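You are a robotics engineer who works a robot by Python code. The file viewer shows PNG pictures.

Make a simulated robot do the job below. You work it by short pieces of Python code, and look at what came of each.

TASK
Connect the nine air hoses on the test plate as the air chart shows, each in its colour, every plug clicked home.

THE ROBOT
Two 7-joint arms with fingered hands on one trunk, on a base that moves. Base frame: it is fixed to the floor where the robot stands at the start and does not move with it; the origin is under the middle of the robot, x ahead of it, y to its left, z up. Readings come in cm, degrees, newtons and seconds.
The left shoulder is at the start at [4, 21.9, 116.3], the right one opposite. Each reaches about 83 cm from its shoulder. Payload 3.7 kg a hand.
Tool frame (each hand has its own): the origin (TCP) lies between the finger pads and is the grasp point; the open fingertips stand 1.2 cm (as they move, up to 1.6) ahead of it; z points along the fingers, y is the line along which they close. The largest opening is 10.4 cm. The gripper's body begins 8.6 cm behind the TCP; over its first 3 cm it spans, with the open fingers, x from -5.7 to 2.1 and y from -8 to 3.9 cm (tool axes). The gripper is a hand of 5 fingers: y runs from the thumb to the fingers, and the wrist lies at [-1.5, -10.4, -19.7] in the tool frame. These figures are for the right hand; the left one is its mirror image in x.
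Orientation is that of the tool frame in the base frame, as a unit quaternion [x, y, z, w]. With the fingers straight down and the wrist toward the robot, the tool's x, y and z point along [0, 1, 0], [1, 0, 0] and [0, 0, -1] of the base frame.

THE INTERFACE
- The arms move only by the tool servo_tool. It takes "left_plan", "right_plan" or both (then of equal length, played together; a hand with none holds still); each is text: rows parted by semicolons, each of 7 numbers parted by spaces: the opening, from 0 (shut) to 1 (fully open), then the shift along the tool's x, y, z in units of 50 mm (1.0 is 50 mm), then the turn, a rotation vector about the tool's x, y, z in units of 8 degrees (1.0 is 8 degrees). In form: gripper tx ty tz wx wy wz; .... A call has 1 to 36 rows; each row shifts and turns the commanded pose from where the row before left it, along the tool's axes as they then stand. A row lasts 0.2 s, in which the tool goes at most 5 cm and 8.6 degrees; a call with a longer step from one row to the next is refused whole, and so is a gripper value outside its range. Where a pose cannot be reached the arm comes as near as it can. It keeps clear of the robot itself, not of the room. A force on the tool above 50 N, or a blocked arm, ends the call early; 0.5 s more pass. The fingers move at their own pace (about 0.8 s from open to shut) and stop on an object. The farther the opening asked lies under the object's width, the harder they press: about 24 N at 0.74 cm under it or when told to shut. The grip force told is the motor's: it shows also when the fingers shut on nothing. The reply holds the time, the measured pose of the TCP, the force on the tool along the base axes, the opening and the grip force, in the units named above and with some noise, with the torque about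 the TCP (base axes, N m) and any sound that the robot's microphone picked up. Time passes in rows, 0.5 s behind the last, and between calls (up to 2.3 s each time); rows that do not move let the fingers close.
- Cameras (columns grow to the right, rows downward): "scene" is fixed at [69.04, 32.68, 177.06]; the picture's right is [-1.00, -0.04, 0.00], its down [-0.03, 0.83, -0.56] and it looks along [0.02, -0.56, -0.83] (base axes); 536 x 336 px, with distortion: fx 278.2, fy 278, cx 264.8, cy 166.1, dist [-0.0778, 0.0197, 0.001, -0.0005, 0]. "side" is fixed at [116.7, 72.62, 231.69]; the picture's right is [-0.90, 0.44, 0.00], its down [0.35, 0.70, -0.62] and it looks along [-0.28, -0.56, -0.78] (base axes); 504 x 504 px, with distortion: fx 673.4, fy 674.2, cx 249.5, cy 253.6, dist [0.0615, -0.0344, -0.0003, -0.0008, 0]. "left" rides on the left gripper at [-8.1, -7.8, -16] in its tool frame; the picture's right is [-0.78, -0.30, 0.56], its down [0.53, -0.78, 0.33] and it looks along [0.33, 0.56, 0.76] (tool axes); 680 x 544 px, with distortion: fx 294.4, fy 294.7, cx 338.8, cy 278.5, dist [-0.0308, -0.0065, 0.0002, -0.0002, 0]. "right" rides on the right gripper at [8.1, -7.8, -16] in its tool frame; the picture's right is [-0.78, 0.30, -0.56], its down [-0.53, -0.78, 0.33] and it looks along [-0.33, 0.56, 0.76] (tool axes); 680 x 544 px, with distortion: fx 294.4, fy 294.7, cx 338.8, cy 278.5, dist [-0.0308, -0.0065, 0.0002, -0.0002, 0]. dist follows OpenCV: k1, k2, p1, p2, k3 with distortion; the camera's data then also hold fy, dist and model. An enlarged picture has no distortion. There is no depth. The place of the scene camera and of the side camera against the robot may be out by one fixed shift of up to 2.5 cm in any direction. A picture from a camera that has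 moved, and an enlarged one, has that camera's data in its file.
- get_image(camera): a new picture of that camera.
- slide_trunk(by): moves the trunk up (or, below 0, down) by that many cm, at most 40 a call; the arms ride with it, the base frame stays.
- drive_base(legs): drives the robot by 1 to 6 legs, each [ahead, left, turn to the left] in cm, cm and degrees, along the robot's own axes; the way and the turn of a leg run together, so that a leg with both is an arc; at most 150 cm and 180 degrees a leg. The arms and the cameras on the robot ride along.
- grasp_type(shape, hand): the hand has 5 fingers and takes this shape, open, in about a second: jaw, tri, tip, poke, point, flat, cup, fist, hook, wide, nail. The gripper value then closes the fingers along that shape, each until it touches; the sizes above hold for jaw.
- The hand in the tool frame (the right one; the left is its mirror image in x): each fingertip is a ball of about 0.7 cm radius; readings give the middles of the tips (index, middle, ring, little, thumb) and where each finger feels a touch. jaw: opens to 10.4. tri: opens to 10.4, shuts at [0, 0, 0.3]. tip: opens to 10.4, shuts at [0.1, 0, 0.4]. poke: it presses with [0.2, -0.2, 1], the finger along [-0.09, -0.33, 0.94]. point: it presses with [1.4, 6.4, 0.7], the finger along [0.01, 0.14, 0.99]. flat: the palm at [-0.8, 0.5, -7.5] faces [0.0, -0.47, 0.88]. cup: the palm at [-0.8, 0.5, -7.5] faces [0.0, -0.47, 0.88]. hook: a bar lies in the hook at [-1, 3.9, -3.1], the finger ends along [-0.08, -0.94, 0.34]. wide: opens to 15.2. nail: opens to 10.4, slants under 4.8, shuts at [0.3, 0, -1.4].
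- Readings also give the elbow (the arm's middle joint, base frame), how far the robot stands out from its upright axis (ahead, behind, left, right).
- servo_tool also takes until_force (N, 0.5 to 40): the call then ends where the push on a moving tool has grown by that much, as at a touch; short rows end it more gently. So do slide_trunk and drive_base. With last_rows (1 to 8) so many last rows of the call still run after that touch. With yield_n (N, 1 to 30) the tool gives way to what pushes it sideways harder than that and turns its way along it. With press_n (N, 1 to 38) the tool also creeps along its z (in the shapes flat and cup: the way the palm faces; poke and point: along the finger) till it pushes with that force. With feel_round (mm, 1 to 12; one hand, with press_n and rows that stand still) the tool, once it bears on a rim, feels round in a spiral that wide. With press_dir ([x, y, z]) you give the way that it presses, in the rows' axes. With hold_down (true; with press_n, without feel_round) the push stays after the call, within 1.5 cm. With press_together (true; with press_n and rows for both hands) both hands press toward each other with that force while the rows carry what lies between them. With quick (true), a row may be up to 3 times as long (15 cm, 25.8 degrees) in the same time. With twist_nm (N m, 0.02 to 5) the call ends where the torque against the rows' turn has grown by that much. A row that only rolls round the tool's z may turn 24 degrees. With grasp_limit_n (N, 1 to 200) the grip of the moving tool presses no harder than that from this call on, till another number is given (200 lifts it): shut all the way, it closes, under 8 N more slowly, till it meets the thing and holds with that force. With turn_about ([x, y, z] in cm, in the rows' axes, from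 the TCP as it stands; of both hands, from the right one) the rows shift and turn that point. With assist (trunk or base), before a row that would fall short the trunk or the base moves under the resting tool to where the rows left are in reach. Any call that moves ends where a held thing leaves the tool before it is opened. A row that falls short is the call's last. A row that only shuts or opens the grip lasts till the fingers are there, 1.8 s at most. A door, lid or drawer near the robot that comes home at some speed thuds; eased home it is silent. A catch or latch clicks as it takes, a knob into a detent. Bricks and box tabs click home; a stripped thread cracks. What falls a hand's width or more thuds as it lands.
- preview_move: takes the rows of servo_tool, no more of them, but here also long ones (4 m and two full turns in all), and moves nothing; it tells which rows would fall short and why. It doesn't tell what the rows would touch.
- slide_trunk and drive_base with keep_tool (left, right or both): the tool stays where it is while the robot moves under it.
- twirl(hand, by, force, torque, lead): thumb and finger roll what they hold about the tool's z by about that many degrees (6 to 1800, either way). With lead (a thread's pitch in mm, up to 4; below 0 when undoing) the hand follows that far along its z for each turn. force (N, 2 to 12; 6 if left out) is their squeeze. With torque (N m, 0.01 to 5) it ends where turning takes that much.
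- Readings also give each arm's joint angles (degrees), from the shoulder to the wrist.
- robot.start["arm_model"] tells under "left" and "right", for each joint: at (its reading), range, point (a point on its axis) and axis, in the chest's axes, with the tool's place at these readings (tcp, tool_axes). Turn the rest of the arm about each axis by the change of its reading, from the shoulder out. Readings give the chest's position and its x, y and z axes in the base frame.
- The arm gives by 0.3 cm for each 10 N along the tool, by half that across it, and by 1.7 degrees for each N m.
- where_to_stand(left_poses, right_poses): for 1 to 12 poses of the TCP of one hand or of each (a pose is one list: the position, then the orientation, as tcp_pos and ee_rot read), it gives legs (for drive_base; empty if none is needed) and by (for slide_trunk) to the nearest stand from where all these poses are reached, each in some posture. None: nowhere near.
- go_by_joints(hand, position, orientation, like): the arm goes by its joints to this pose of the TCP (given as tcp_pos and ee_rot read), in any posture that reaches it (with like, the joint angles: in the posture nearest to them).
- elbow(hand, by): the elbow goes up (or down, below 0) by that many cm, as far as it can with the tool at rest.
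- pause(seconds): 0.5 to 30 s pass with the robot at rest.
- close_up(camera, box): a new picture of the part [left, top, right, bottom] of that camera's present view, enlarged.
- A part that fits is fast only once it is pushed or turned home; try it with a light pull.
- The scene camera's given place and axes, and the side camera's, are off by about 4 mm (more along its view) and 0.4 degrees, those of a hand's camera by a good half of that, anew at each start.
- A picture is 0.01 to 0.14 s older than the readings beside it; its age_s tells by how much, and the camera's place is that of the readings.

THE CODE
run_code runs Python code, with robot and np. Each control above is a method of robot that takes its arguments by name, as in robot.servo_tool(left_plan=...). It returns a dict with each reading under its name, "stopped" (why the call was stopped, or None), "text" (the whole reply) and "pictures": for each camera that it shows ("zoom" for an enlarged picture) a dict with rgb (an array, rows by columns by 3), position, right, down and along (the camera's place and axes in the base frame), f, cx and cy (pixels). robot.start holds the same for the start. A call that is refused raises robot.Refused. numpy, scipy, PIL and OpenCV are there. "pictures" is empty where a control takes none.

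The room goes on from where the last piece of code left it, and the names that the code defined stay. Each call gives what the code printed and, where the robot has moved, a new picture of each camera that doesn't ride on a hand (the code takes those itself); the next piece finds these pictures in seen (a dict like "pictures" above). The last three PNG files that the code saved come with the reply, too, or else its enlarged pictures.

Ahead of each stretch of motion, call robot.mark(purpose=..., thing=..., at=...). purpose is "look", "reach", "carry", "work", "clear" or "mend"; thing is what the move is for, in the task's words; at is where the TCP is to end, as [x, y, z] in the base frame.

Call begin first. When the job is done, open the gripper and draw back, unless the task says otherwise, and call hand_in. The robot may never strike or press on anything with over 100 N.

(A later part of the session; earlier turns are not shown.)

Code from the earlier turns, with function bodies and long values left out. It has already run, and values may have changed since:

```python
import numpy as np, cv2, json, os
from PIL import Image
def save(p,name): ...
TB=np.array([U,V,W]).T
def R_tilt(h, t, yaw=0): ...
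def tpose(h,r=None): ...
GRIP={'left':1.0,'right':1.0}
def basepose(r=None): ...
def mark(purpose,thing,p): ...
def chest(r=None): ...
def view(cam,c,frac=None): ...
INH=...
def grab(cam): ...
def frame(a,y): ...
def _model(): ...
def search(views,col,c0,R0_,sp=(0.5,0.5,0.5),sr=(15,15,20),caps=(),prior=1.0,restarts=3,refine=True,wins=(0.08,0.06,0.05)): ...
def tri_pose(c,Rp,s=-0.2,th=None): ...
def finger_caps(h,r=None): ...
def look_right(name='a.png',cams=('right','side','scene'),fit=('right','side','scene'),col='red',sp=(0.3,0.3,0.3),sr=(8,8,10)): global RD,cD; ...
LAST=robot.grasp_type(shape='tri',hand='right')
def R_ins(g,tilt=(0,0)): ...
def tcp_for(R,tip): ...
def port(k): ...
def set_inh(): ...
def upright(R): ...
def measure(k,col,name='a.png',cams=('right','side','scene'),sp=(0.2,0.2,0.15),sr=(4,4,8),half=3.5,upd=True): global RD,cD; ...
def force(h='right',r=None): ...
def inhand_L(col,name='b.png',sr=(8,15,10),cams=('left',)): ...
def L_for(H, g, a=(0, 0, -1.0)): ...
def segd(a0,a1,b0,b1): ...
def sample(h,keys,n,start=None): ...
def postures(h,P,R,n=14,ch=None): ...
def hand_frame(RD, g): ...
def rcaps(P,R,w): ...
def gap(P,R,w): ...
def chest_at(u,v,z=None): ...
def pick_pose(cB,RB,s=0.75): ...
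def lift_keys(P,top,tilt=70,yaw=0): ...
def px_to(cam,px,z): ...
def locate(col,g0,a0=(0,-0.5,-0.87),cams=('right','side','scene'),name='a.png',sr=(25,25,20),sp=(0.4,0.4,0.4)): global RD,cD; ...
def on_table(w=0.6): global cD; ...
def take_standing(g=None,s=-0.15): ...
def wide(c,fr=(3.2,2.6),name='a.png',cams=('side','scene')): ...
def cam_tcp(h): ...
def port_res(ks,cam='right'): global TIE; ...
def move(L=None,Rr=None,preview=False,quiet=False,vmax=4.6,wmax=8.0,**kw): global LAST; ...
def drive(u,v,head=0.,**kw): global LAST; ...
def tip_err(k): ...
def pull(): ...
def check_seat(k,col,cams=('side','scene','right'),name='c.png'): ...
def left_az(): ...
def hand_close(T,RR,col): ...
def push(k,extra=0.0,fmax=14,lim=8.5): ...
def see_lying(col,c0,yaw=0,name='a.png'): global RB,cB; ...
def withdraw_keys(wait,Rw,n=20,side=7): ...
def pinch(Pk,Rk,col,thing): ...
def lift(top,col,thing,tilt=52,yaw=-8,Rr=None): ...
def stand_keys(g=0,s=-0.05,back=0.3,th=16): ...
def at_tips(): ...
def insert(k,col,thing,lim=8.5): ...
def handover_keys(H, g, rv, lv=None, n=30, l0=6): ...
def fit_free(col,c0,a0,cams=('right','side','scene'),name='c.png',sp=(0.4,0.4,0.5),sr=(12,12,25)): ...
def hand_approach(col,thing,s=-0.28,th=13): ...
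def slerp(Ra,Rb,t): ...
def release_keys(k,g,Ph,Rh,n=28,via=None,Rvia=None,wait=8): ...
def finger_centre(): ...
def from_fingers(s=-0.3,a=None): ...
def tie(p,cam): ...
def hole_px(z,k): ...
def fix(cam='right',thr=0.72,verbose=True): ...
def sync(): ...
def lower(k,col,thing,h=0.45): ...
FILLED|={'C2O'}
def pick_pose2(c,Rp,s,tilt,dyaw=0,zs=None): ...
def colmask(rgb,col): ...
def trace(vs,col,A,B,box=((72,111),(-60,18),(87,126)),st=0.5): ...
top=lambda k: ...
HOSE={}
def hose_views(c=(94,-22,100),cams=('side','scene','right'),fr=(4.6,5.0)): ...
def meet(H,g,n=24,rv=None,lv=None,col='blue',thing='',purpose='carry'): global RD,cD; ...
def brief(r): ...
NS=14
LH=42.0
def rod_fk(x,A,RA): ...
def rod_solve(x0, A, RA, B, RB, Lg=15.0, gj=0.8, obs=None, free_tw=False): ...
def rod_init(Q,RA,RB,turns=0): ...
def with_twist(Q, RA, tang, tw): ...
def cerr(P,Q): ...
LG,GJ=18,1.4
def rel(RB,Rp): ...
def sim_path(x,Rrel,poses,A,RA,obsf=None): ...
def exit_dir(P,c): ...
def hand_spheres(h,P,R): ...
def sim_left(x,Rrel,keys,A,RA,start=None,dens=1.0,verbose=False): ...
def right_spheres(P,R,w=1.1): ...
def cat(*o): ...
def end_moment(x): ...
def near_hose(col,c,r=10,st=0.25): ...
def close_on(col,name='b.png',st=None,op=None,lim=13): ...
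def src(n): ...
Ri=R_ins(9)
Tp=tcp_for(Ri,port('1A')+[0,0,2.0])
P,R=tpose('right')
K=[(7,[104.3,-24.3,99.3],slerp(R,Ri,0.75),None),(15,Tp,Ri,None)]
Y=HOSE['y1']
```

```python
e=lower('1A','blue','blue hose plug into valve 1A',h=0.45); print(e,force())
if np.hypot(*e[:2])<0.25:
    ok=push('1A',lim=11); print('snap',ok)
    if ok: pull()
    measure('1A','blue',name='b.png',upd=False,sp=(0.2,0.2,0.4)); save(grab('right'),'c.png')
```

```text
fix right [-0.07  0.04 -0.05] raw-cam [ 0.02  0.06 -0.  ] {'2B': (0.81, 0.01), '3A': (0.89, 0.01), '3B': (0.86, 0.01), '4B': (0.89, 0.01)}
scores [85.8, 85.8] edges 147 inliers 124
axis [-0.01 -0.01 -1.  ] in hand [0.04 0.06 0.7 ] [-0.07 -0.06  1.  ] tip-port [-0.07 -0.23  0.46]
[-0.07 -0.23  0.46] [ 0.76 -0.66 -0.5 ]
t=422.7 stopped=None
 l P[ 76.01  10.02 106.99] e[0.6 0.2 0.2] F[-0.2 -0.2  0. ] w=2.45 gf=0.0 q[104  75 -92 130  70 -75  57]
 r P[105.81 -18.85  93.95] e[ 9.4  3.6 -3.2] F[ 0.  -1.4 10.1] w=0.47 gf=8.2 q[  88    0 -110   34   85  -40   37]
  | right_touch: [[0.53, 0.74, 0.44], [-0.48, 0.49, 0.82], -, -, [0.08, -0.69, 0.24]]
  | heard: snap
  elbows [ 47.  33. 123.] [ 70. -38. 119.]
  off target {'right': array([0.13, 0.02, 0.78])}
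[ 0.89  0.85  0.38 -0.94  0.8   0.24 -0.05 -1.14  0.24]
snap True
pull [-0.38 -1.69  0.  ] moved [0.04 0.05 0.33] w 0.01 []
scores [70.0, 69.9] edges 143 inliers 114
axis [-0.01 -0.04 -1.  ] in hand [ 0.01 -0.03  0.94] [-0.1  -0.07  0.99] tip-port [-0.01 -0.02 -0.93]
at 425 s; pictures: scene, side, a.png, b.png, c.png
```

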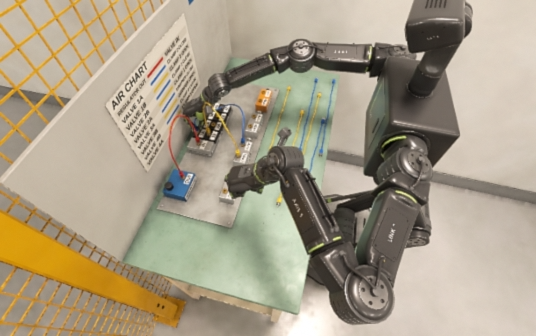

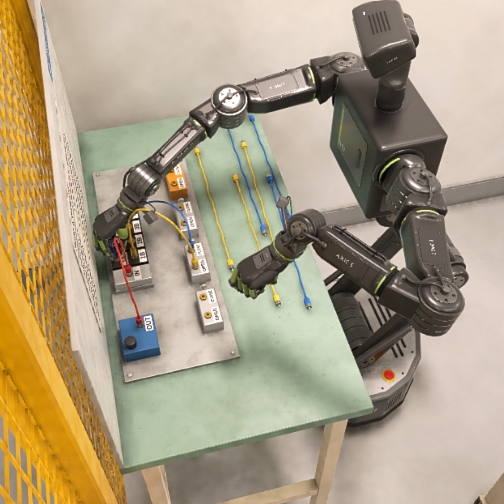

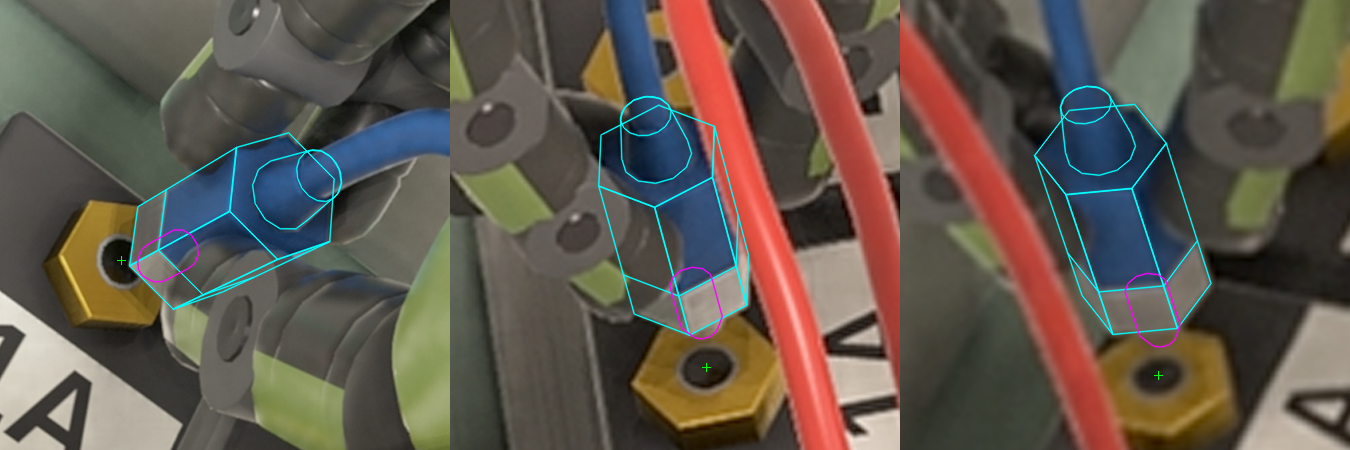

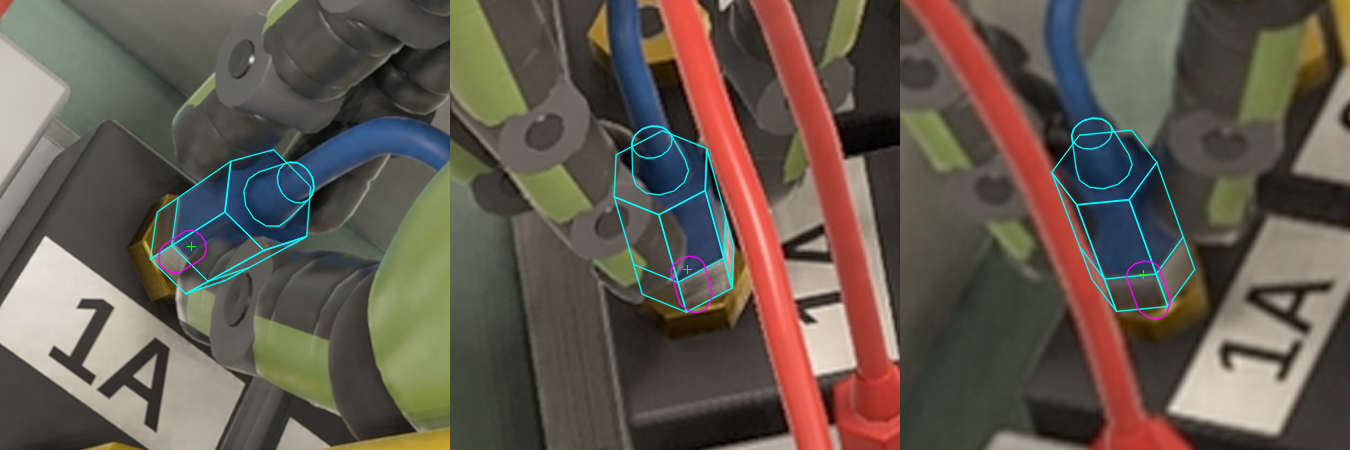

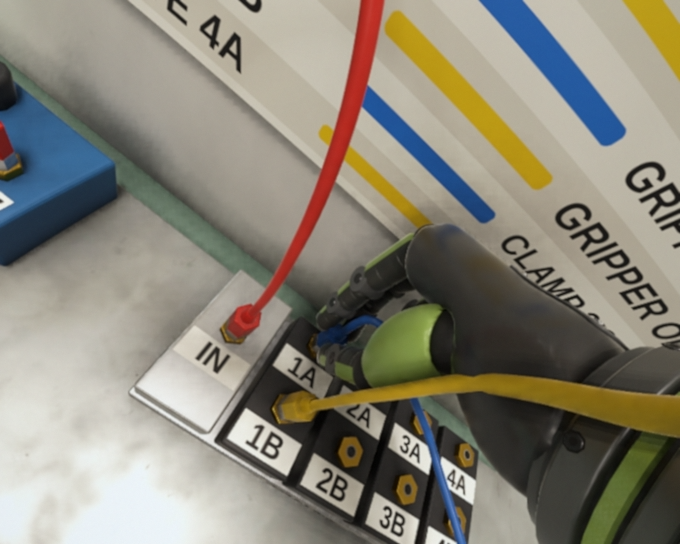

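```python
FILLED.add('1A')
P,R=tpose('right'); print(np.array(LAST['right_fingertips']))
X=near_hose('blue',port('1A')+[0,0,1.6],r=12); print((X-P)@R)
ims=[]
for cam,f in(('side',11),('scene',8),('left',5),('right',2.5)):
    z=view(cam,P+[-2,-2,5.],frac=f)
    if z is not None:
        im=np.asarray(z['rgb']).astype(np.uint8); s=620/im.shape[0]; im=cv2.resize(im,None,fx=s,fy=s)[:620]; w=im.shape[1]; ims.append(im[:,max(0,w//2-300):w//2+300])
Image.fromarray(np.hstack(ims)).save('a.png')
vs=hose_views(); Qb=trace(vs,'blue',top('1A'),top('C2C'))
```

```text
[[ 1.03  0.72  0.5 ]
 [-0.93  0.78  0.51]
 [-2.5  -0.59 -6.3 ]
 [-3.5  -0.77 -6.88]
 [ 0.   -1.36  0.39]]
[[ 0.31  0.08 -1.17]
 [ 0.38  0.15 -2.41]
 [ 0.19  0.15 -3.18]
 [ 0.4  -0.04 -3.93]
 [ 0.18  6.46 -8.62]]
blue no path
at 425 s; pictures: a.png
```

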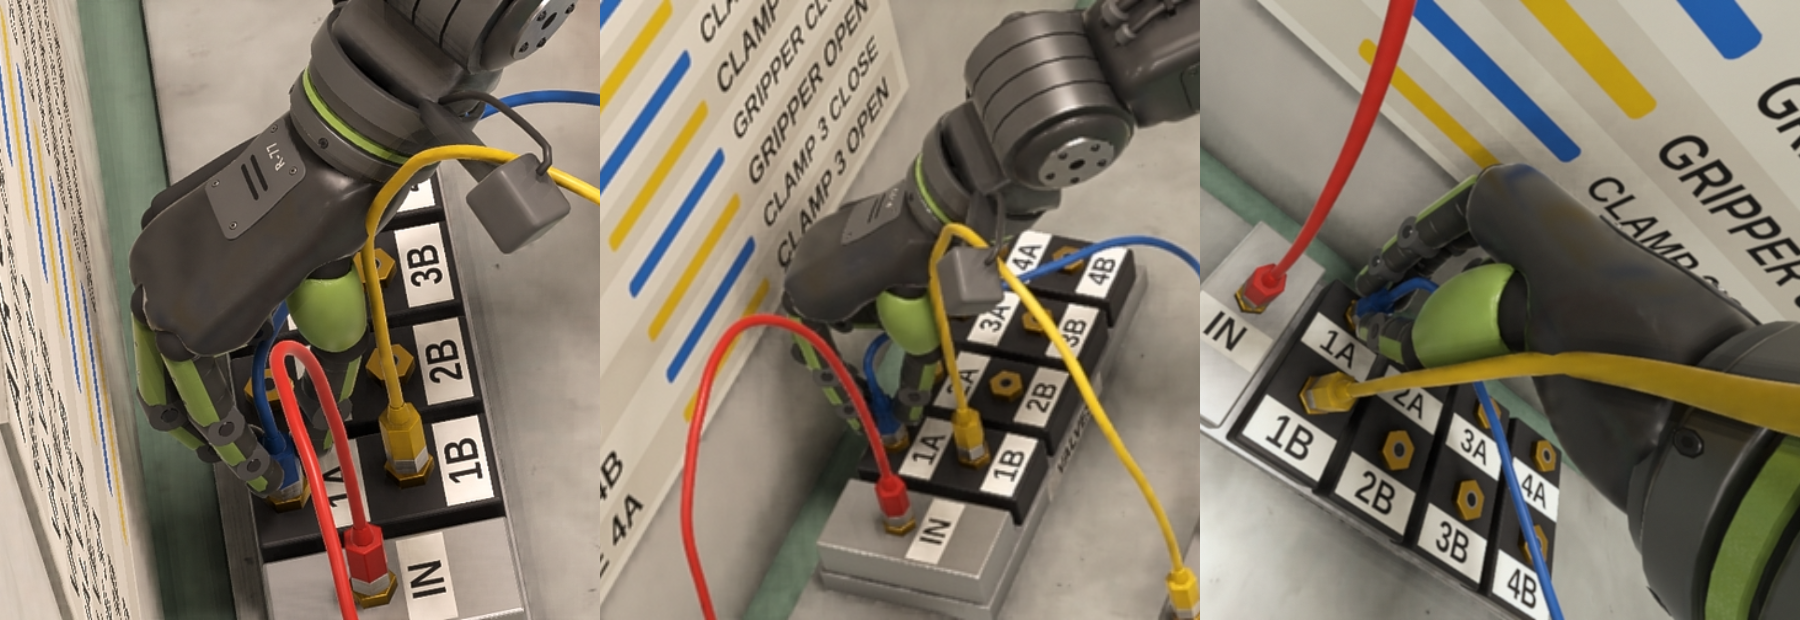

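```python
P,R=tpose('right')
mark('clear','blue hose plug in valve 1A',P+[-0.5,-1,13])
move(Rr=[(2,P+[0,0,-0.25],R,0.23),(4,P+[0,0,-0.25],R,0.23),(8,P+[-0.1,-0.2,2.2],R,None),(14,P+[-0.3,-0.6,7],R,None),(20,P+[-0.5,-1,13],R,None)],until_force=4)
save(grab('right'),'b.png'); wide([98,-20,102.],fr=(6,5),name='a.png'); check_seat('1A','blue',name='c.png');
```

```text
t=431.5 stopped=None
 l P[ 76.    10.04 106.96] e[0.6 0.3 0.1] F[ 0.2  0.5 -0.2] w=2.45 gf=0.0 q[104  76 -92 130  69 -75  57]
 r P[105.19 -19.72 107.36] e[ 9.4  3.6 -2.9] F[-0.9 -0.1 -0.4] w=2.30 gf=0.0 q[ 101    4 -104   42   88  -53   36]
  elbows [ 46.  34. 123.] [ 70. -40. 126.]
  off target {'right': array([-0.16,  0.08,  0.07])}
scores [133.2, 133.2] edges 248 inliers 203
1A tip-port [-0.01 -0.08 -1.01]
at 432 s; pictures: scene, side, b.png, a.png, c.png
```

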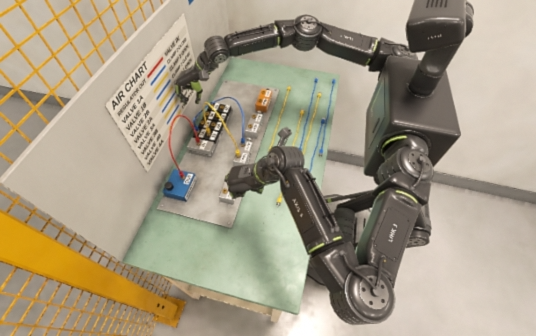

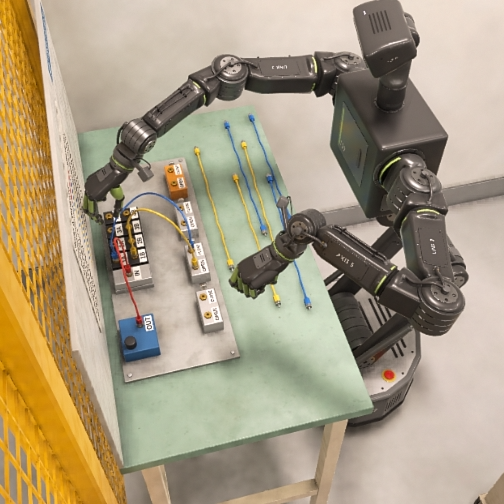

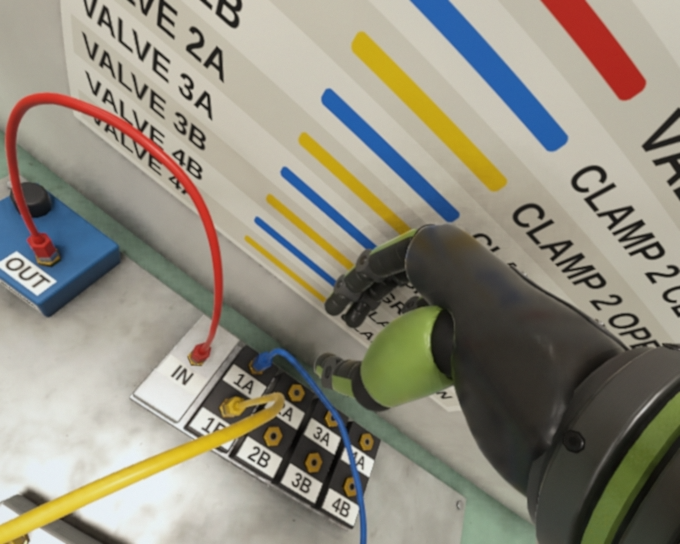

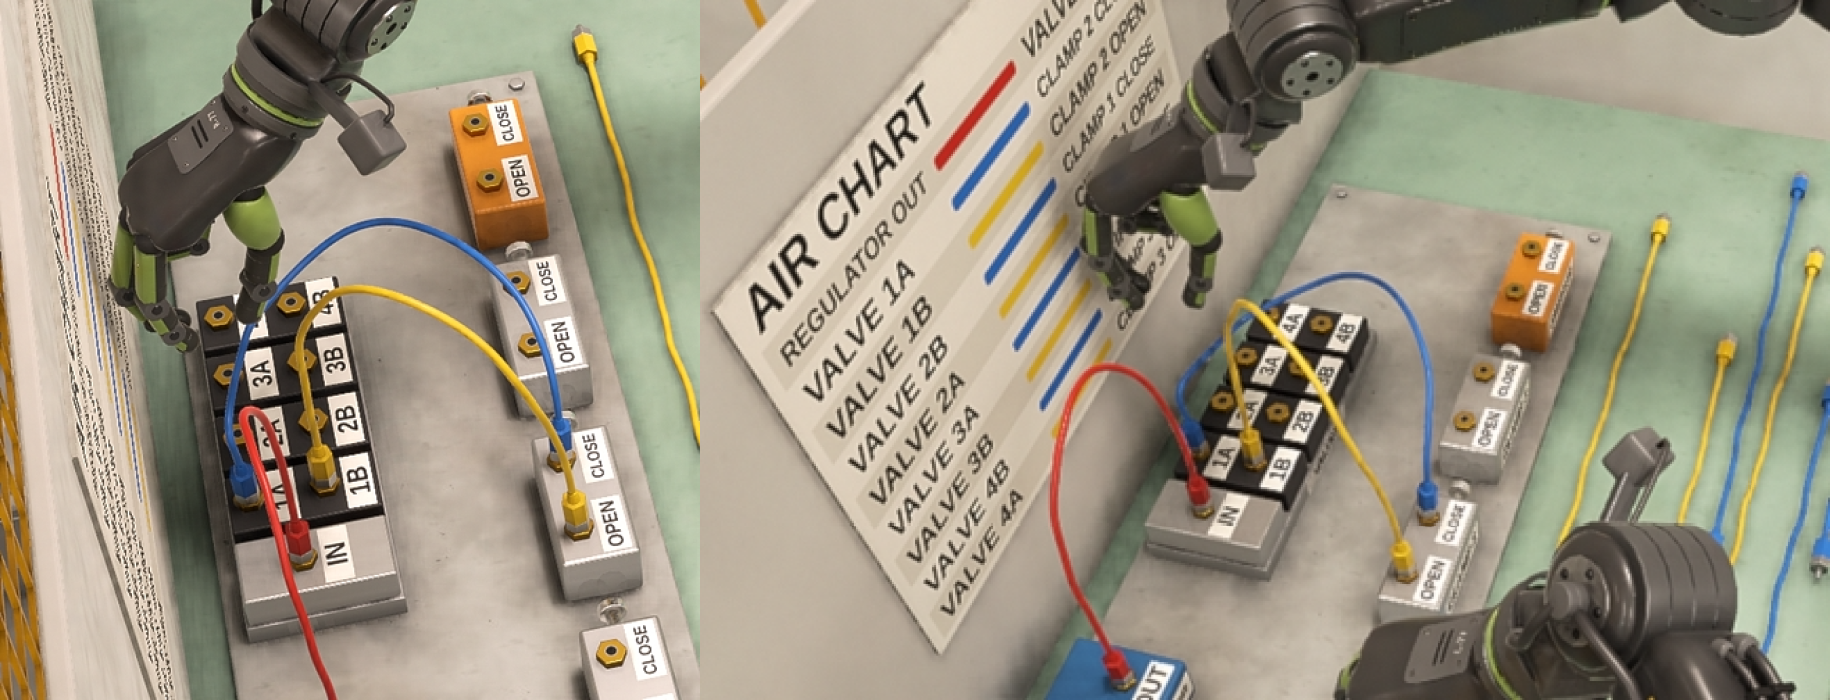

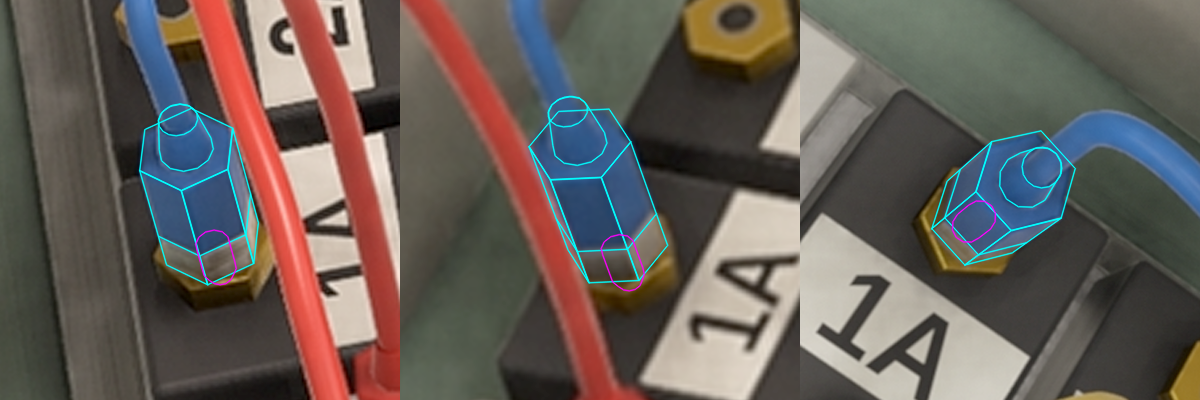

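```python
vs=hose_views()
HOSE['b1']=trace(vs,'blue',top('1A'),top('C2C')); HOSE['y1']=trace(vs,'yellow',top('1B'),top('C2O')); HOSE['r']=trace(vs,'red',top('IN'),top('OUT'))
print(HOSE['b1'][::2].round(1))
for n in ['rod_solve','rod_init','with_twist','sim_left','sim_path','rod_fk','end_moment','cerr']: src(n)
```

```text
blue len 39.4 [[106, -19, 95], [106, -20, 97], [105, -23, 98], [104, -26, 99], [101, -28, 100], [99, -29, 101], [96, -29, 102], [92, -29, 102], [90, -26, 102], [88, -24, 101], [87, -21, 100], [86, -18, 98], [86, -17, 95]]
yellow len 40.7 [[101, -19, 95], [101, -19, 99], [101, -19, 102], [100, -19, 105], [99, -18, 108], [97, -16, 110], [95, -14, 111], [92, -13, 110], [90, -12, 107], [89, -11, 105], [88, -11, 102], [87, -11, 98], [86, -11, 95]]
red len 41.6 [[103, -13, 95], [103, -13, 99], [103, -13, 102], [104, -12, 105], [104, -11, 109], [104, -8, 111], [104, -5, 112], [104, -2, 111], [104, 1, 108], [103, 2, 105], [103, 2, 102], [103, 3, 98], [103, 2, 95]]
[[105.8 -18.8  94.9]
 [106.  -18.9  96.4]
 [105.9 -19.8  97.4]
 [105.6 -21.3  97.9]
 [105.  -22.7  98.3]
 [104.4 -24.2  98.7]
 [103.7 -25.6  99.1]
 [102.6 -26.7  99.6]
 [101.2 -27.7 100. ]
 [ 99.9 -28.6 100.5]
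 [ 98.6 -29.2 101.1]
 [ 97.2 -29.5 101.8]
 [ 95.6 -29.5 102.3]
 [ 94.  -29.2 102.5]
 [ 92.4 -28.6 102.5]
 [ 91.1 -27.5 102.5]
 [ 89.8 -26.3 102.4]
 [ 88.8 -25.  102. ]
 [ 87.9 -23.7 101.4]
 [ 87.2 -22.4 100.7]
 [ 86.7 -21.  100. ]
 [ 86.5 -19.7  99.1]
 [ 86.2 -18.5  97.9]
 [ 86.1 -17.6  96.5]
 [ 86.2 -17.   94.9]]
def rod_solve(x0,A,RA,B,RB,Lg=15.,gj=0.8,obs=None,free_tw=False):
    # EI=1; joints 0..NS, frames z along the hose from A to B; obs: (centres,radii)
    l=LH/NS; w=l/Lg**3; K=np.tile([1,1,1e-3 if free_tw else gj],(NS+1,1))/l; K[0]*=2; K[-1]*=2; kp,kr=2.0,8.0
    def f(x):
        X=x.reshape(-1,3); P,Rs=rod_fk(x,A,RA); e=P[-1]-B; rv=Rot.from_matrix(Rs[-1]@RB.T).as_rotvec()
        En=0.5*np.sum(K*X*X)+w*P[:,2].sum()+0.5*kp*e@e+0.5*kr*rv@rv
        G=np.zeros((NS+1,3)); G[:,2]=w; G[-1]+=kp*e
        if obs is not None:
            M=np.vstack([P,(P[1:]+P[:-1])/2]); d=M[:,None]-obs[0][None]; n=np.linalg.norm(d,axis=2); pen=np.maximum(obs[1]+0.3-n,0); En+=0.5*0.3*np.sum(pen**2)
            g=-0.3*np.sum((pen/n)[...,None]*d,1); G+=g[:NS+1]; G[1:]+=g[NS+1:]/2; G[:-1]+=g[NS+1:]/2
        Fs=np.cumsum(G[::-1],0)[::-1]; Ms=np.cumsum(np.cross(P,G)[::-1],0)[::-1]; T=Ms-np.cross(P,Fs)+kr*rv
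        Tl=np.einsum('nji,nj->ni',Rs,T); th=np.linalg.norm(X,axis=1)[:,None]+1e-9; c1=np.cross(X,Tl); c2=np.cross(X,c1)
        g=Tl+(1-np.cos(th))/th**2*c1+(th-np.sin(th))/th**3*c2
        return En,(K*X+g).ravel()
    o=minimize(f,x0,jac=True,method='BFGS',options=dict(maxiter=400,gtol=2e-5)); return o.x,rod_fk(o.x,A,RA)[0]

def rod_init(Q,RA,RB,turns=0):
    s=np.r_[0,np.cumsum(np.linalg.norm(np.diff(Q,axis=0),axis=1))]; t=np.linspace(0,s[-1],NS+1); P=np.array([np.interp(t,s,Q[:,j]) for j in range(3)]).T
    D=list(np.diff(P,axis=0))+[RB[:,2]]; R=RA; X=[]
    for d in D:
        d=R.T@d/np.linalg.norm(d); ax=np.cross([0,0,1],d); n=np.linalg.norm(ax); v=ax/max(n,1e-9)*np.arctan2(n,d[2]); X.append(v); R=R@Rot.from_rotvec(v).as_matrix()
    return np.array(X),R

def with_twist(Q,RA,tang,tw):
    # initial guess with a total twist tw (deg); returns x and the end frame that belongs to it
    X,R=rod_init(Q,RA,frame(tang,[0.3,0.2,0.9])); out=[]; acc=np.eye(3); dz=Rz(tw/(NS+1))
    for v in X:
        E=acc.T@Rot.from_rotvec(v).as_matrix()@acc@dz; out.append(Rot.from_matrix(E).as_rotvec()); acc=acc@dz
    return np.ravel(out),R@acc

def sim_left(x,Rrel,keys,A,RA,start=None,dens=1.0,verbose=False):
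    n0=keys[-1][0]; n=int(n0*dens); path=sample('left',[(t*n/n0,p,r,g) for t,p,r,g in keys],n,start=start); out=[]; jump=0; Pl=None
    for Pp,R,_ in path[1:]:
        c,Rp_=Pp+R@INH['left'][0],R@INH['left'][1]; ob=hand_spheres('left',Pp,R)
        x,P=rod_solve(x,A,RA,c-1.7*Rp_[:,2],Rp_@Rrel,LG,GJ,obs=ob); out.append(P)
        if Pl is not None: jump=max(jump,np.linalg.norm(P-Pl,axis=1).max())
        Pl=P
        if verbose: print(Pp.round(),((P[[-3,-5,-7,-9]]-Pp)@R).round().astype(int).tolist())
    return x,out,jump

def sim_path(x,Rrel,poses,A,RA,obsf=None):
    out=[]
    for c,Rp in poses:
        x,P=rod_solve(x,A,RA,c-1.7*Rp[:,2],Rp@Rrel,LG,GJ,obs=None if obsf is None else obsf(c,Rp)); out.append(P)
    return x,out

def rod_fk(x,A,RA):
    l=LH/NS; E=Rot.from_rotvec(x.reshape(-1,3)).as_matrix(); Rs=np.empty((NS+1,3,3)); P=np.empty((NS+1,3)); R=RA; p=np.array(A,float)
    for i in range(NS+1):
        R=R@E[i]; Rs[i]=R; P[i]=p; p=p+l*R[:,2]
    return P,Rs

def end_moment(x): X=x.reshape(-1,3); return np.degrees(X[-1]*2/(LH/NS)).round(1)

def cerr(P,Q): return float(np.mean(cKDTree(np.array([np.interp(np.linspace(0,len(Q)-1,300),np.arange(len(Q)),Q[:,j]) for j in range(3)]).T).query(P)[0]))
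at 432 s; pictures: 1968_zoom.png, 1970_zoom.png
```

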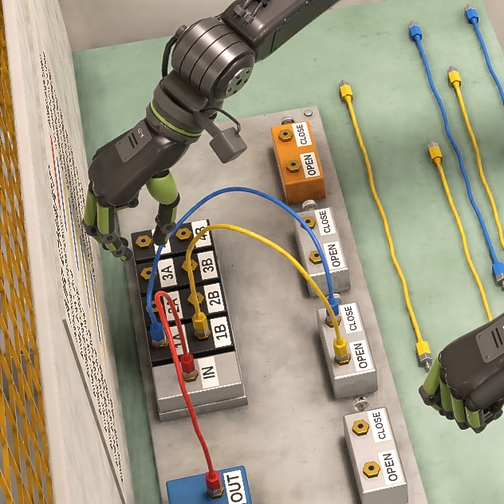

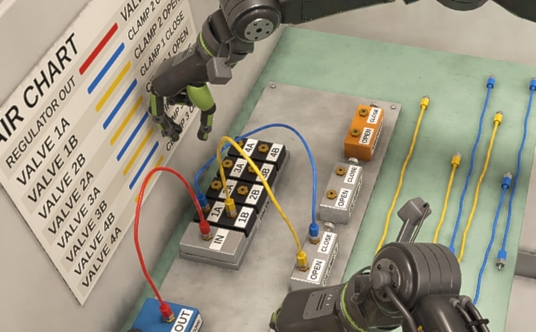

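```python
import time
print(LH,NS,LG,GJ)
def arch(A,B,h=16,side=0):
    t=np.linspace(0,np.pi,41); A=np.array(A); B=np.array(B); d=B-A; n=np.array([-d[1],d[0],0])/np.hypot(*d[:2])
    return A+np.outer((1-np.cos(t))/2,d)+np.outer(np.sin(t),[0,0,h])+np.outer(np.sin(t)**2*side,n)
RA=frame([0,0,1.],[1,0,0]); t0=time.time()
for tw in(-450,-360,-270,-180,-90,0,90,180,270,360,450):
    x,RB_=with_twist(HOSE['b1'],RA,[0,0,-1.],tw); x,Pq=rod_solve(x,top('1A'),RA,top('C2C'),RB_,LG,GJ)
    print(tw,'err %.1f'%cerr(Pq,HOSE['b1']),Pq[::NS//7].round().astype(int).tolist())
print(time.time()-t0)
```

```text
42.0 14 18 1.4
-450 err 4.1 [[106, -19, 95], [107, -21, 100], [110, -25, 98], [107, -23, 94], [101, -20, 95], [96, -18, 98], [91, -17, 99], [86, -17, 95]]
-360 err 3.9 [[106, -19, 95], [106, -19, 101], [106, -22, 106], [103, -27, 106], [98, -26, 103], [93, -22, 101], [89, -19, 100], [86, -17, 95]]
-270 err 6.5 [[106, -19, 95], [105, -18, 101], [103, -17, 106], [99, -17, 110], [93, -19, 110], [89, -19, 106], [87, -18, 101], [86, -17, 95]]
-180 err 6.5 [[106, -19, 95], [105, -18, 101], [103, -18, 106], [99, -18, 110], [93, -18, 110], [89, -18, 106], [87, -18, 101], [86, -17, 95]]
-90 err 6.6 [[106, -19, 95], [106, -19, 101], [104, -18, 107], [99, -18, 110], [93, -18, 110], [89, -18, 107], [87, -17, 101], [86, -17, 95]]
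0 err 6.6 [[106, -19, 95], [106, -19, 101], [104, -19, 107], [99, -18, 110], [93, -18, 110], [89, -17, 107], [87, -17, 101], [86, -17, 95]]
90 err 6.7 [[106, -19, 95], [105, -19, 101], [103, -19, 107], [99, -18, 110], [93, -17, 110], [89, -17, 107], [87, -17, 101], [86, -17, 95]]
180 err 6.7 [[106, -19, 95], [105, -19, 101], [103, -20, 106], [99, -19, 110], [93, -17, 110], [89, -16, 106], [87, -16, 101], [86, -17, 95]]
270 err 6.8 [[106, -19, 95], [105, -20, 101], [103, -20, 106], [99, -19, 110], [93, -17, 110], [89, -15, 106], [87, -16, 101], [86, -17, 95]]
360 err 3.1 [[106, -19, 95], [102, -20, 100], [97, -22, 100], [92, -26, 101], [87, -26, 104], [84, -22, 105], [85, -18, 101], [86, -17, 95]]
450 err 6.8 [[106, -19, 95], [103, -18, 100], [99, -15, 103], [94, -11, 104], [89, -10, 105], [85, -13, 105], [86, -17, 101], [86, -17, 95]]
3.4482309818267822
at 432 s; pictures: none, as the robot has not moved
```

```python
for lg in(7,8,9,10,11.5):
  for key,a,b in(('b1','1A','C2C'),('y1','1B','C2O'),('r','IN','OUT')):
    out=[]
    for tw in(-240,-120,0,120,240):
        x,RB_=with_twist(HOSE[key],RA,[0,0,-1.],tw); x,Pq=rod_solve(x,top(a),RA,top(b),RB_,lg,1.0)
        out.append((round(cerr(Pq,HOSE[key]),2),tw,Pq[::2].round().astype(int).tolist()))
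    print(lg,key,min(out))
z=[view('side',np.array([104,-22,97.]),frac=14),view('scene',np.array([104,-22,97.]),frac=10),view('right',np.array([104,-22,97.]),frac=4)]
Image.fromarray(np.hstack([cv2.resize(np.asarray(v['rgb']).astype(np.uint8),None,fx=560/v['rgb'].shape[0],fy=560/v['rgb'].shape[0])[:560] for v in z])).save('a.png')
```

```text
7 b1 (5.96, 0, [[106, -19, 95], [104, -23, 97], [102, -27, 93], [98, -29, 89], [92, -28, 89], [88, -26, 93], [87, -22, 97], [86, -17, 95]])
7 y1 (6.37, 240, [[101, -19, 95], [105, -17, 97], [108, -15, 92], [105, -13, 88], [100, -12, 88], [95, -12, 92], [91, -12, 96], [86, -11, 95]])
7 r (6.47, -240, [[103, -13, 95], [106, -9, 97], [108, -6, 92], [109, -2, 88], [110, 4, 87], [109, 7, 92], [106, 6, 97], [103, 2, 95]])
8 b1 (3.57, 0, [[106, -19, 95], [105, -23, 99], [102, -28, 97], [98, -31, 94], [92, -30, 94], [88, -27, 96], [86, -21, 98], [86, -17, 95]])
8 y1 (6.27, 240, [[101, -19, 95], [105, -17, 98], [109, -14, 95], [106, -11, 91], [101, -10, 91], [96, -10, 94], [91, -11, 97], [86, -11, 95]])
8 r (6.38, -240, [[103, -13, 95], [106, -10, 98], [109, -6, 94], [111, -1, 91], [112, 4, 91], [110, 8, 95], [106, 6, 98], [103, 2, 95]])
9 b1 (1.17, 0, [[106, -19, 95], [105, -22, 100], [103, -27, 101], [98, -31, 101], [92, -30, 101], [88, -26, 101], [86, -20, 100], [86, -17, 95]])
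9 y1 (6.63, -240, [[101, -19, 95], [100, -15, 99], [98, -9, 97], [96, -4, 95], [91, -1, 96], [87, -2, 99], [86, -8, 99], [86, -11, 95]])
9 r (6.62, -240, [[103, -13, 95], [106, -10, 99], [110, -6, 97], [113, -2, 95], [114, 4, 95], [111, 7, 98], [105, 5, 99], [103, 2, 95]])
10 b1 (2.09, 240, [[106, -19, 95], [103, -21, 100], [99, -25, 101], [94, -28, 101], [89, -29, 102], [85, -24, 103], [85, -19, 100], [86, -17, 95]])
10 y1 (2.4, 0, [[101, -19, 95], [102, -18, 101], [102, -15, 106], [99, -12, 110], [94, -9, 110], [89, -9, 106], [87, -10, 101], [86, -11, 95]])
10 r (2.6, 0, [[103, -13, 95], [104, -14, 101], [107, -12, 106], [109, -8, 109], [109, -2, 109], [107, 2, 106], [104, 3, 101], [103, 2, 95]])
11.5 b1 (6.46, -240, [[106, -19, 95], [106, -18, 101], [104, -18, 106], [99, -18, 110], [93, -19, 110], [89, -18, 106], [87, -18, 101], [86, -17, 95]])
11.5 y1 (0.77, 240, [[101, -19, 95], [101, -19, 101], [99, -19, 107], [96, -17, 111], [92, -13, 111], [89, -10, 107], [87, -11, 101], [86, -11, 95]])
11.5 r (0.63, 0, [[103, -13, 95], [103, -14, 101], [103, -13, 107], [103, -8, 111], [103, -3, 111], [103, 2, 107], [103, 3, 101], [103, 2, 95]])
at 432 s; pictures: none, as the robot has not moved
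```

```python
P,R=tpose('right'); R0_=R_tilt('right',0,0)
K=[(5,[102,-29,107.3],slerp(R,R0_,0.6),None),(9,[96.5,-35,103],R0_,None),(12,[95.5,-33.5,99.7],R0_,None),(17,[95.5,-27,100.5],R0_,None),(25,[96,-20.3,105],R0_,None)]
for p,r_,g in sample('right',K,25)[::2]:
    C,rad=right_spheres(p,r_,2.3); o=[]
    for key in('b1','y1'):
        d=np.linalg.norm(C[:,None]-HOSE[key][None],axis=2)-rad[:,None]-0.3; i=np.unravel_index(d.argmin(),d.shape); o.append((key,round(d.min(),1),int(i[0])))
    print(p.round(1),o)
if move(Rr=K,preview=True):
    mark('work','blue hose of valve 1A, out of the way of valve 2',K[-1][1])
    move(Rr=K); wide([96,-20,102.],fr=(6,5),name='a.png'); save(grab('right'),'b.png')
    vs=hose_views(); Qb=trace(vs,'blue',top('1A'),top('C2C')); Qy=trace(vs,'yellow',top('1B'),top('C2O'))
```

```text
[105.2 -19.7 107.4] [('b1', np.float64(9.2), 10), ('y1', np.float64(2.6), 11)]
[104.5 -22.2 107.3] [('b1', np.float64(8.3), 10), ('y1', np.float64(3.8), 10)]
[102.9 -27.  107.3] [('b1', np.float64(6.4), 10), ('y1', np.float64(7.8), 10)]
[100.7 -30.9 106.8] [('b1', np.float64(5.0), 10), ('y1', np.float64(10.8), 0)]
[ 97.5 -34.4 104.3] [('b1', np.float64(4.6), 10), ('y1', np.float64(13.1), 30)]
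[ 96.  -34.8 101.7] [('b1', np.float64(3.6), 0), ('y1', np.float64(12.6), 30)]
[ 95.5 -33.5  99.7] [('b1', np.float64(2.2), 1), ('y1', np.float64(11.2), 30)]
[ 95.5 -31.2  99.9] [('b1', np.float64(-0.0), 1), ('y1', np.float64(9.5), 30)]
[ 95.5 -28.2 100.3] [('b1', np.float64(-0.8), 11), ('y1', np.float64(7.5), 3)]
[ 95.5 -25.9 100.9] [('b1', np.float64(1.1), 11), ('y1', np.float64(5.3), 4)]
[ 95.7 -23.7 102.2] [('b1', np.float64(3.2), 11), ('y1', np.float64(3.1), 3)]
[ 95.8 -21.7 103.7] [('b1', np.float64(5.3), 10), ('y1', np.float64(1.4), 2)]
[ 96.  -20.5 104.8] [('b1', np.float64(6.6), 10), ('y1', np.float64(0.2), 2)]
25 rows: every row is in reach
t=436.9 stopped=None
 l P[ 76.02  10.08 106.93] e[0.6 0.3 0.1] F[-0.  -0.4 -0.4] w=2.45 gf=0.0 q[104  76 -93 130  69 -75  57]
 r P[ 95.89 -20.42 105.08] e[0.  0.2 0.1] F[ 0.  -0.5  0.6] w=2.30 gf=0.0 q[ 108   13 -112   76   76  -62   71]
  elbows [ 47.  33. 124.] [ 68. -46. 130.]
  off target {'right': array([-0.11, -0.12,  0.08])}
blue len 37.4 [[106, -19, 95], [106, -20, 98], [104, -20, 101], [102, -19, 103], [100, -19, 105], [98, -17, 106], [96, -16, 107], [92, -16, 107], [89, -16, 106], [87, -17, 104], [86, -18, 101], [86, -17, 98], [86, -17, 95]]
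yellow len 41.4 [[101, -19, 95], [101, -19, 98], [101, -19, 102], [100, -19, 106], [99, -18, 109], [97, -16, 111], [94, -14, 111], [92, -13, 110], [90, -11, 108], [88, -11, 105], [87, -11, 102], [87, -11, 98], [86, -11, 95]]
at 437 s; pictures: scene, side, a.png, b.png
```

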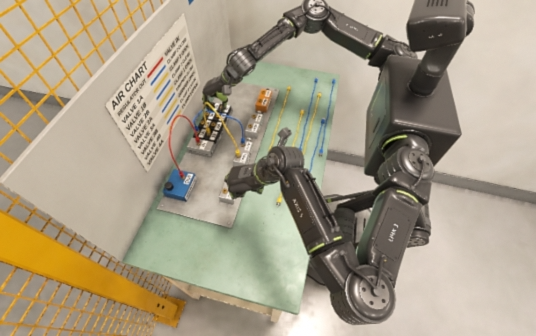

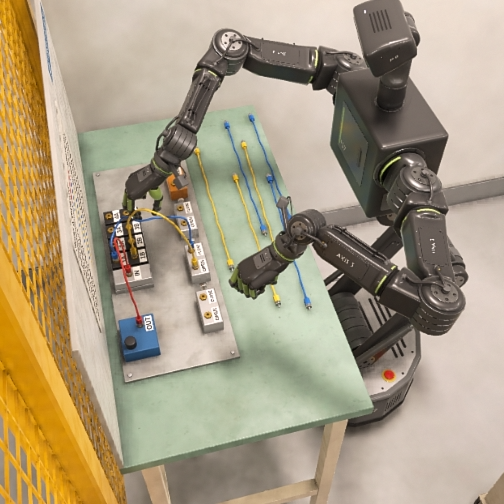

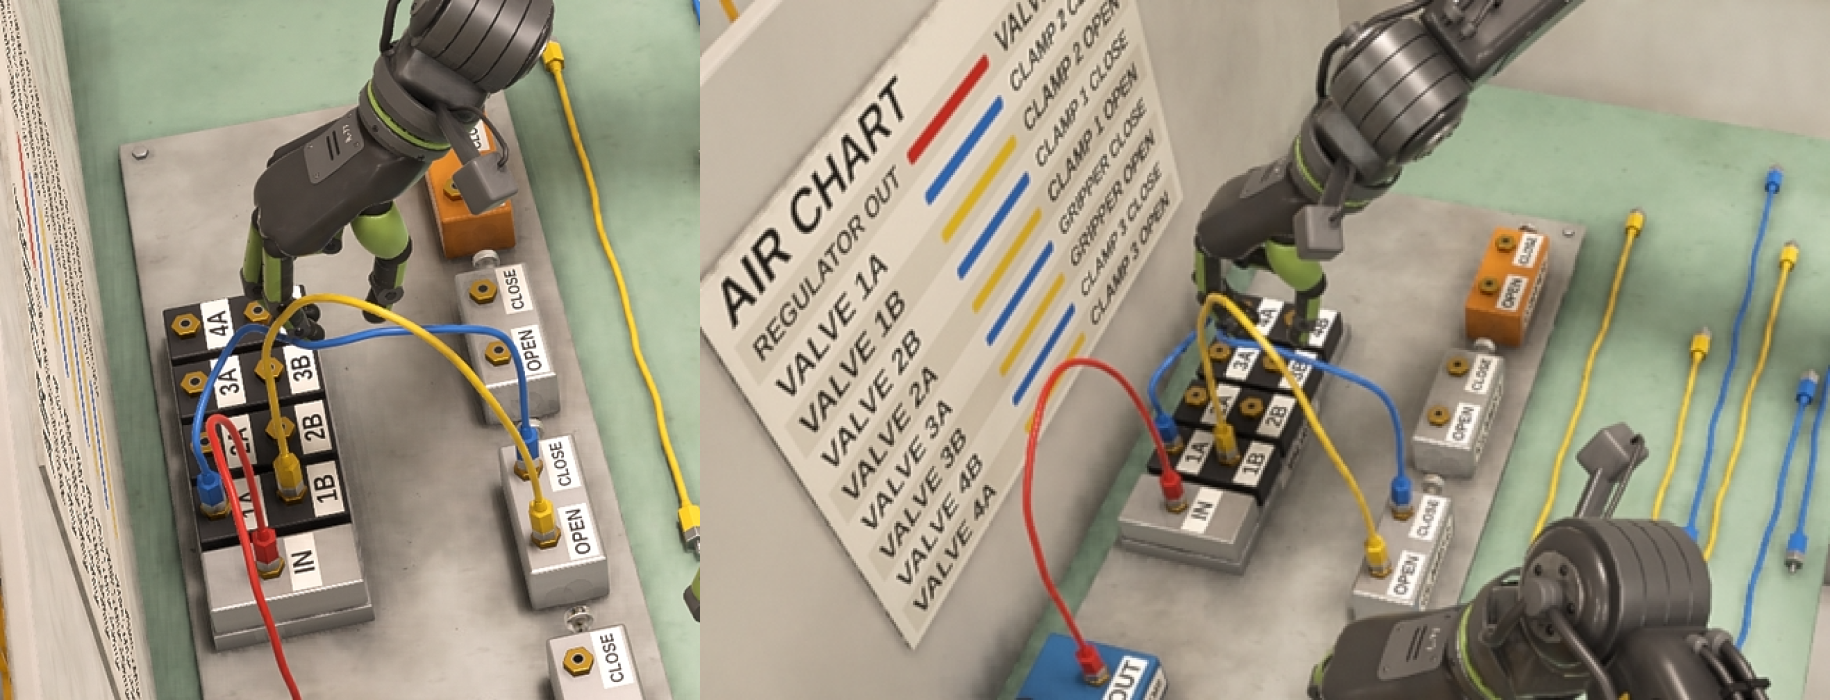

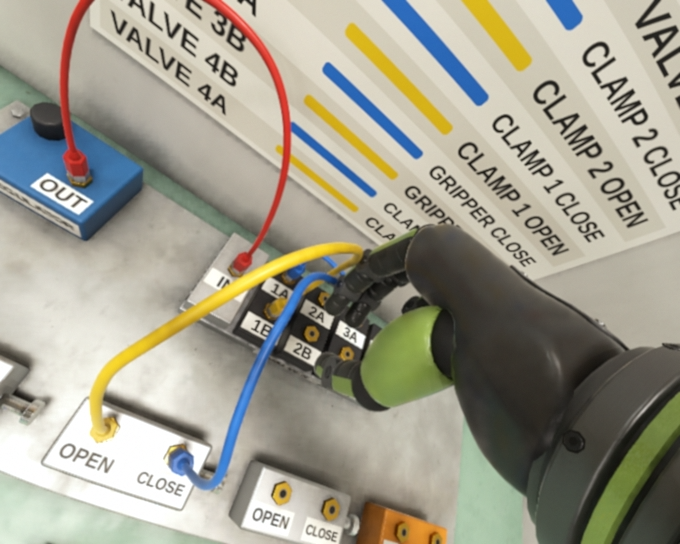

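```python
print(chest()[0], INH['left'], GRIP)
Rk=R_tilt('left',0,0)
for bu,bv in((28,0),(30,0),(32,0),(34,0),(32,-5),(32,5)):
    ch=chest_at(bu,bv); o=[]
    tests=[('left',[67.6,1.3,85.4],Rk),('left',[67.6,8,131.5],R_tilt('left',52,-8)),('right',[67.6,-5,89],R_tilt('right',10,0)),('right',port('C1O')+[0,0,2.5],R_tilt('right',0,-15)),
           ('left',[80,24,121],R_tilt('left',28,8)),('left',)+L_for([78,-12,108],-50),('right',[78,-12,108],R_tilt('right',0,-47)),('right',[97,-20,115],R_tilt('right',30,-10)),('right',port('2A')+[0,0,2.3],R_tilt('right',0,5))]
    for h,p,r_ in tests:
        s=postures(h,np.array(p,float),r_,n=5,ch=ch); o.append(s[0][0] if s else None)
    print(bu,bv,o)
```

```text
[ 29.46 -25.5  121.11] (array([-0.72,  0.01, -1.06]), array([[-0.3 ,  0.02,  0.95],
       [ 0.25, -0.96,  0.1 ],
       [ 0.92,  0.27,  0.29]])) {'left': 0.25, 'right': 0.23}
28 0 [21, 9, 18, 27, 18, 14, 19, 26, None]
30 0 [19, 9, 17, 29, 17, 13, 19, 24, None]
32 0 [16, 8, 15, 28, 16, 13, 19, 23, 29]
34 0 [13, 7, 13, 27, 15, 12, 19, 22, 43]
32 -5 [16, 8, 17, 21, 15, 18, 20, 22, 31]
32 5 [16, 7, 10, 29, 17, 8, 18, 24, 23]
at 437 s; pictures: none, as the robot has not moved
```

```python
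P,R=tpose('right'); Rw=R_tilt('right',0,0)
K=[(5,P+[-0.5,-5,0.5],R,None),(11,[86,-35,106],Rw,None),(19,[70,-41,102],Rw,0.25)]
if move(Rr=K,preview=True):
    mark('clear','blue hose of valve 1A',K[-1][1]); move(Rr=K)
    mark('reach','yellow hose for valve 2A',[67.6,1.3,93]); drive(32.3,-2,keep_tool='left')
    wide([96,-20,102.],fr=(6,5),name='a.png')
    vs=hose_views(); Qb=trace(vs,'blue',top('1A'),top('C2C')); Qy=trace(vs,'yellow',top('1B'),top('C2O'))
```

```text
19 rows: right hand would fall short: row 18, 19 (row 18: joint 4 at its end (1 is at the shoulder); short by 1.1 cm and 0.0 degrees; the last pose is in reach with the trunk moved by -10.0 cm; with assist the robot looks for a place from which the rows are in reach)
at 437 s; pictures: scene, side
```

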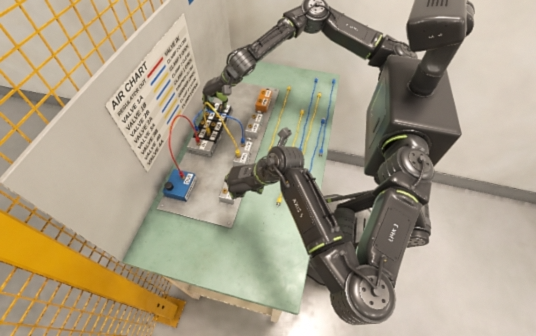

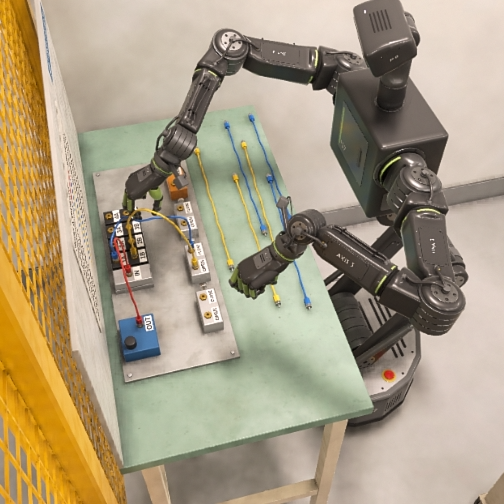

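```python
K=[(5,P+[-0.5,-5,0.5],R,None),(11,[87,-34,106],Rw,None),(18,[75,-40,102],Rw,0.25)]
if move(Rr=K,preview=True):
    mark('clear','blue hose of valve 1A',K[-1][1]); move(Rr=K)
    mark('reach','yellow hose for valve 2A',[67.6,1.3,93]); drive(32.3,-2,keep_tool='left')
    wide([96,-20,102.],fr=(6,5),name='a.png')
    vs=hose_views(); Qb=trace(vs,'blue',top('1A'),top('C2C')); Qy=trace(vs,'yellow',top('1B'),top('C2O'))
```

```text
18 rows: every row is in reach
t=441.6 stopped=None
 l P[ 76.01  10.   106.95] e[0.6 0.3 0.1] F[-1.  -0.2 -0.5] w=2.45 gf=0.1 q[104  76 -93 130  69 -74  57]
 r P[ 75.24 -39.74 102.07] e[-0.1  0.2 -0. ] F[ 0.5 -0.6 -0.1] w=2.41 gf=0.0 q[ 119   62 -122  136   57  -68   83]
  elbows [ 47.  33. 124.] [ 54. -68. 128.]
  off target {'right': array([0.24, 0.26, 0.07])}
base (array([32.24, -1.1 ,  0.  ]), -12.2) [31.39, -8.14, 121.19]
t=445.8 stopped=None
 l P[ 76.03  10.72 107.02] e[0.8 0.4 0.1] F[0.3 1.2 0.1] w=2.45 gf=0.0 q[103  43 -92 127  65 -86  86]
 r P[ 73.3  -22.99 101.95] e[-1.   0.3  0. ] F[-0.7 -0.9 -0.5] w=2.41 gf=0.0 q[ 121   62 -123  136   58  -67   83]
  elbows [ 60.  41. 127.] [ 51. -50. 128.]
blue len 40.9 [[106, -19, 95], [106, -20, 98], [105, -23, 98], [104, -26, 98], [102, -29, 99], [99, -30, 101], [96, -30, 102], [93, -29, 102], [90, -26, 102], [88, -23, 102], [87, -20, 100], [86, -18, 98], [86, -17, 95]]
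yellow len 40.5 [[101, -19, 95], [101, -19, 99], [101, -19, 102], [100, -19, 105], [99, -18, 108], [97, -17, 110], [94, -15, 110], [92, -13, 110], [89, -11, 108], [88, -11, 105], [88, -11, 102], [87, -11, 98], [86, -11, 95]]
at 446 s; pictures: scene, side, a.png
```

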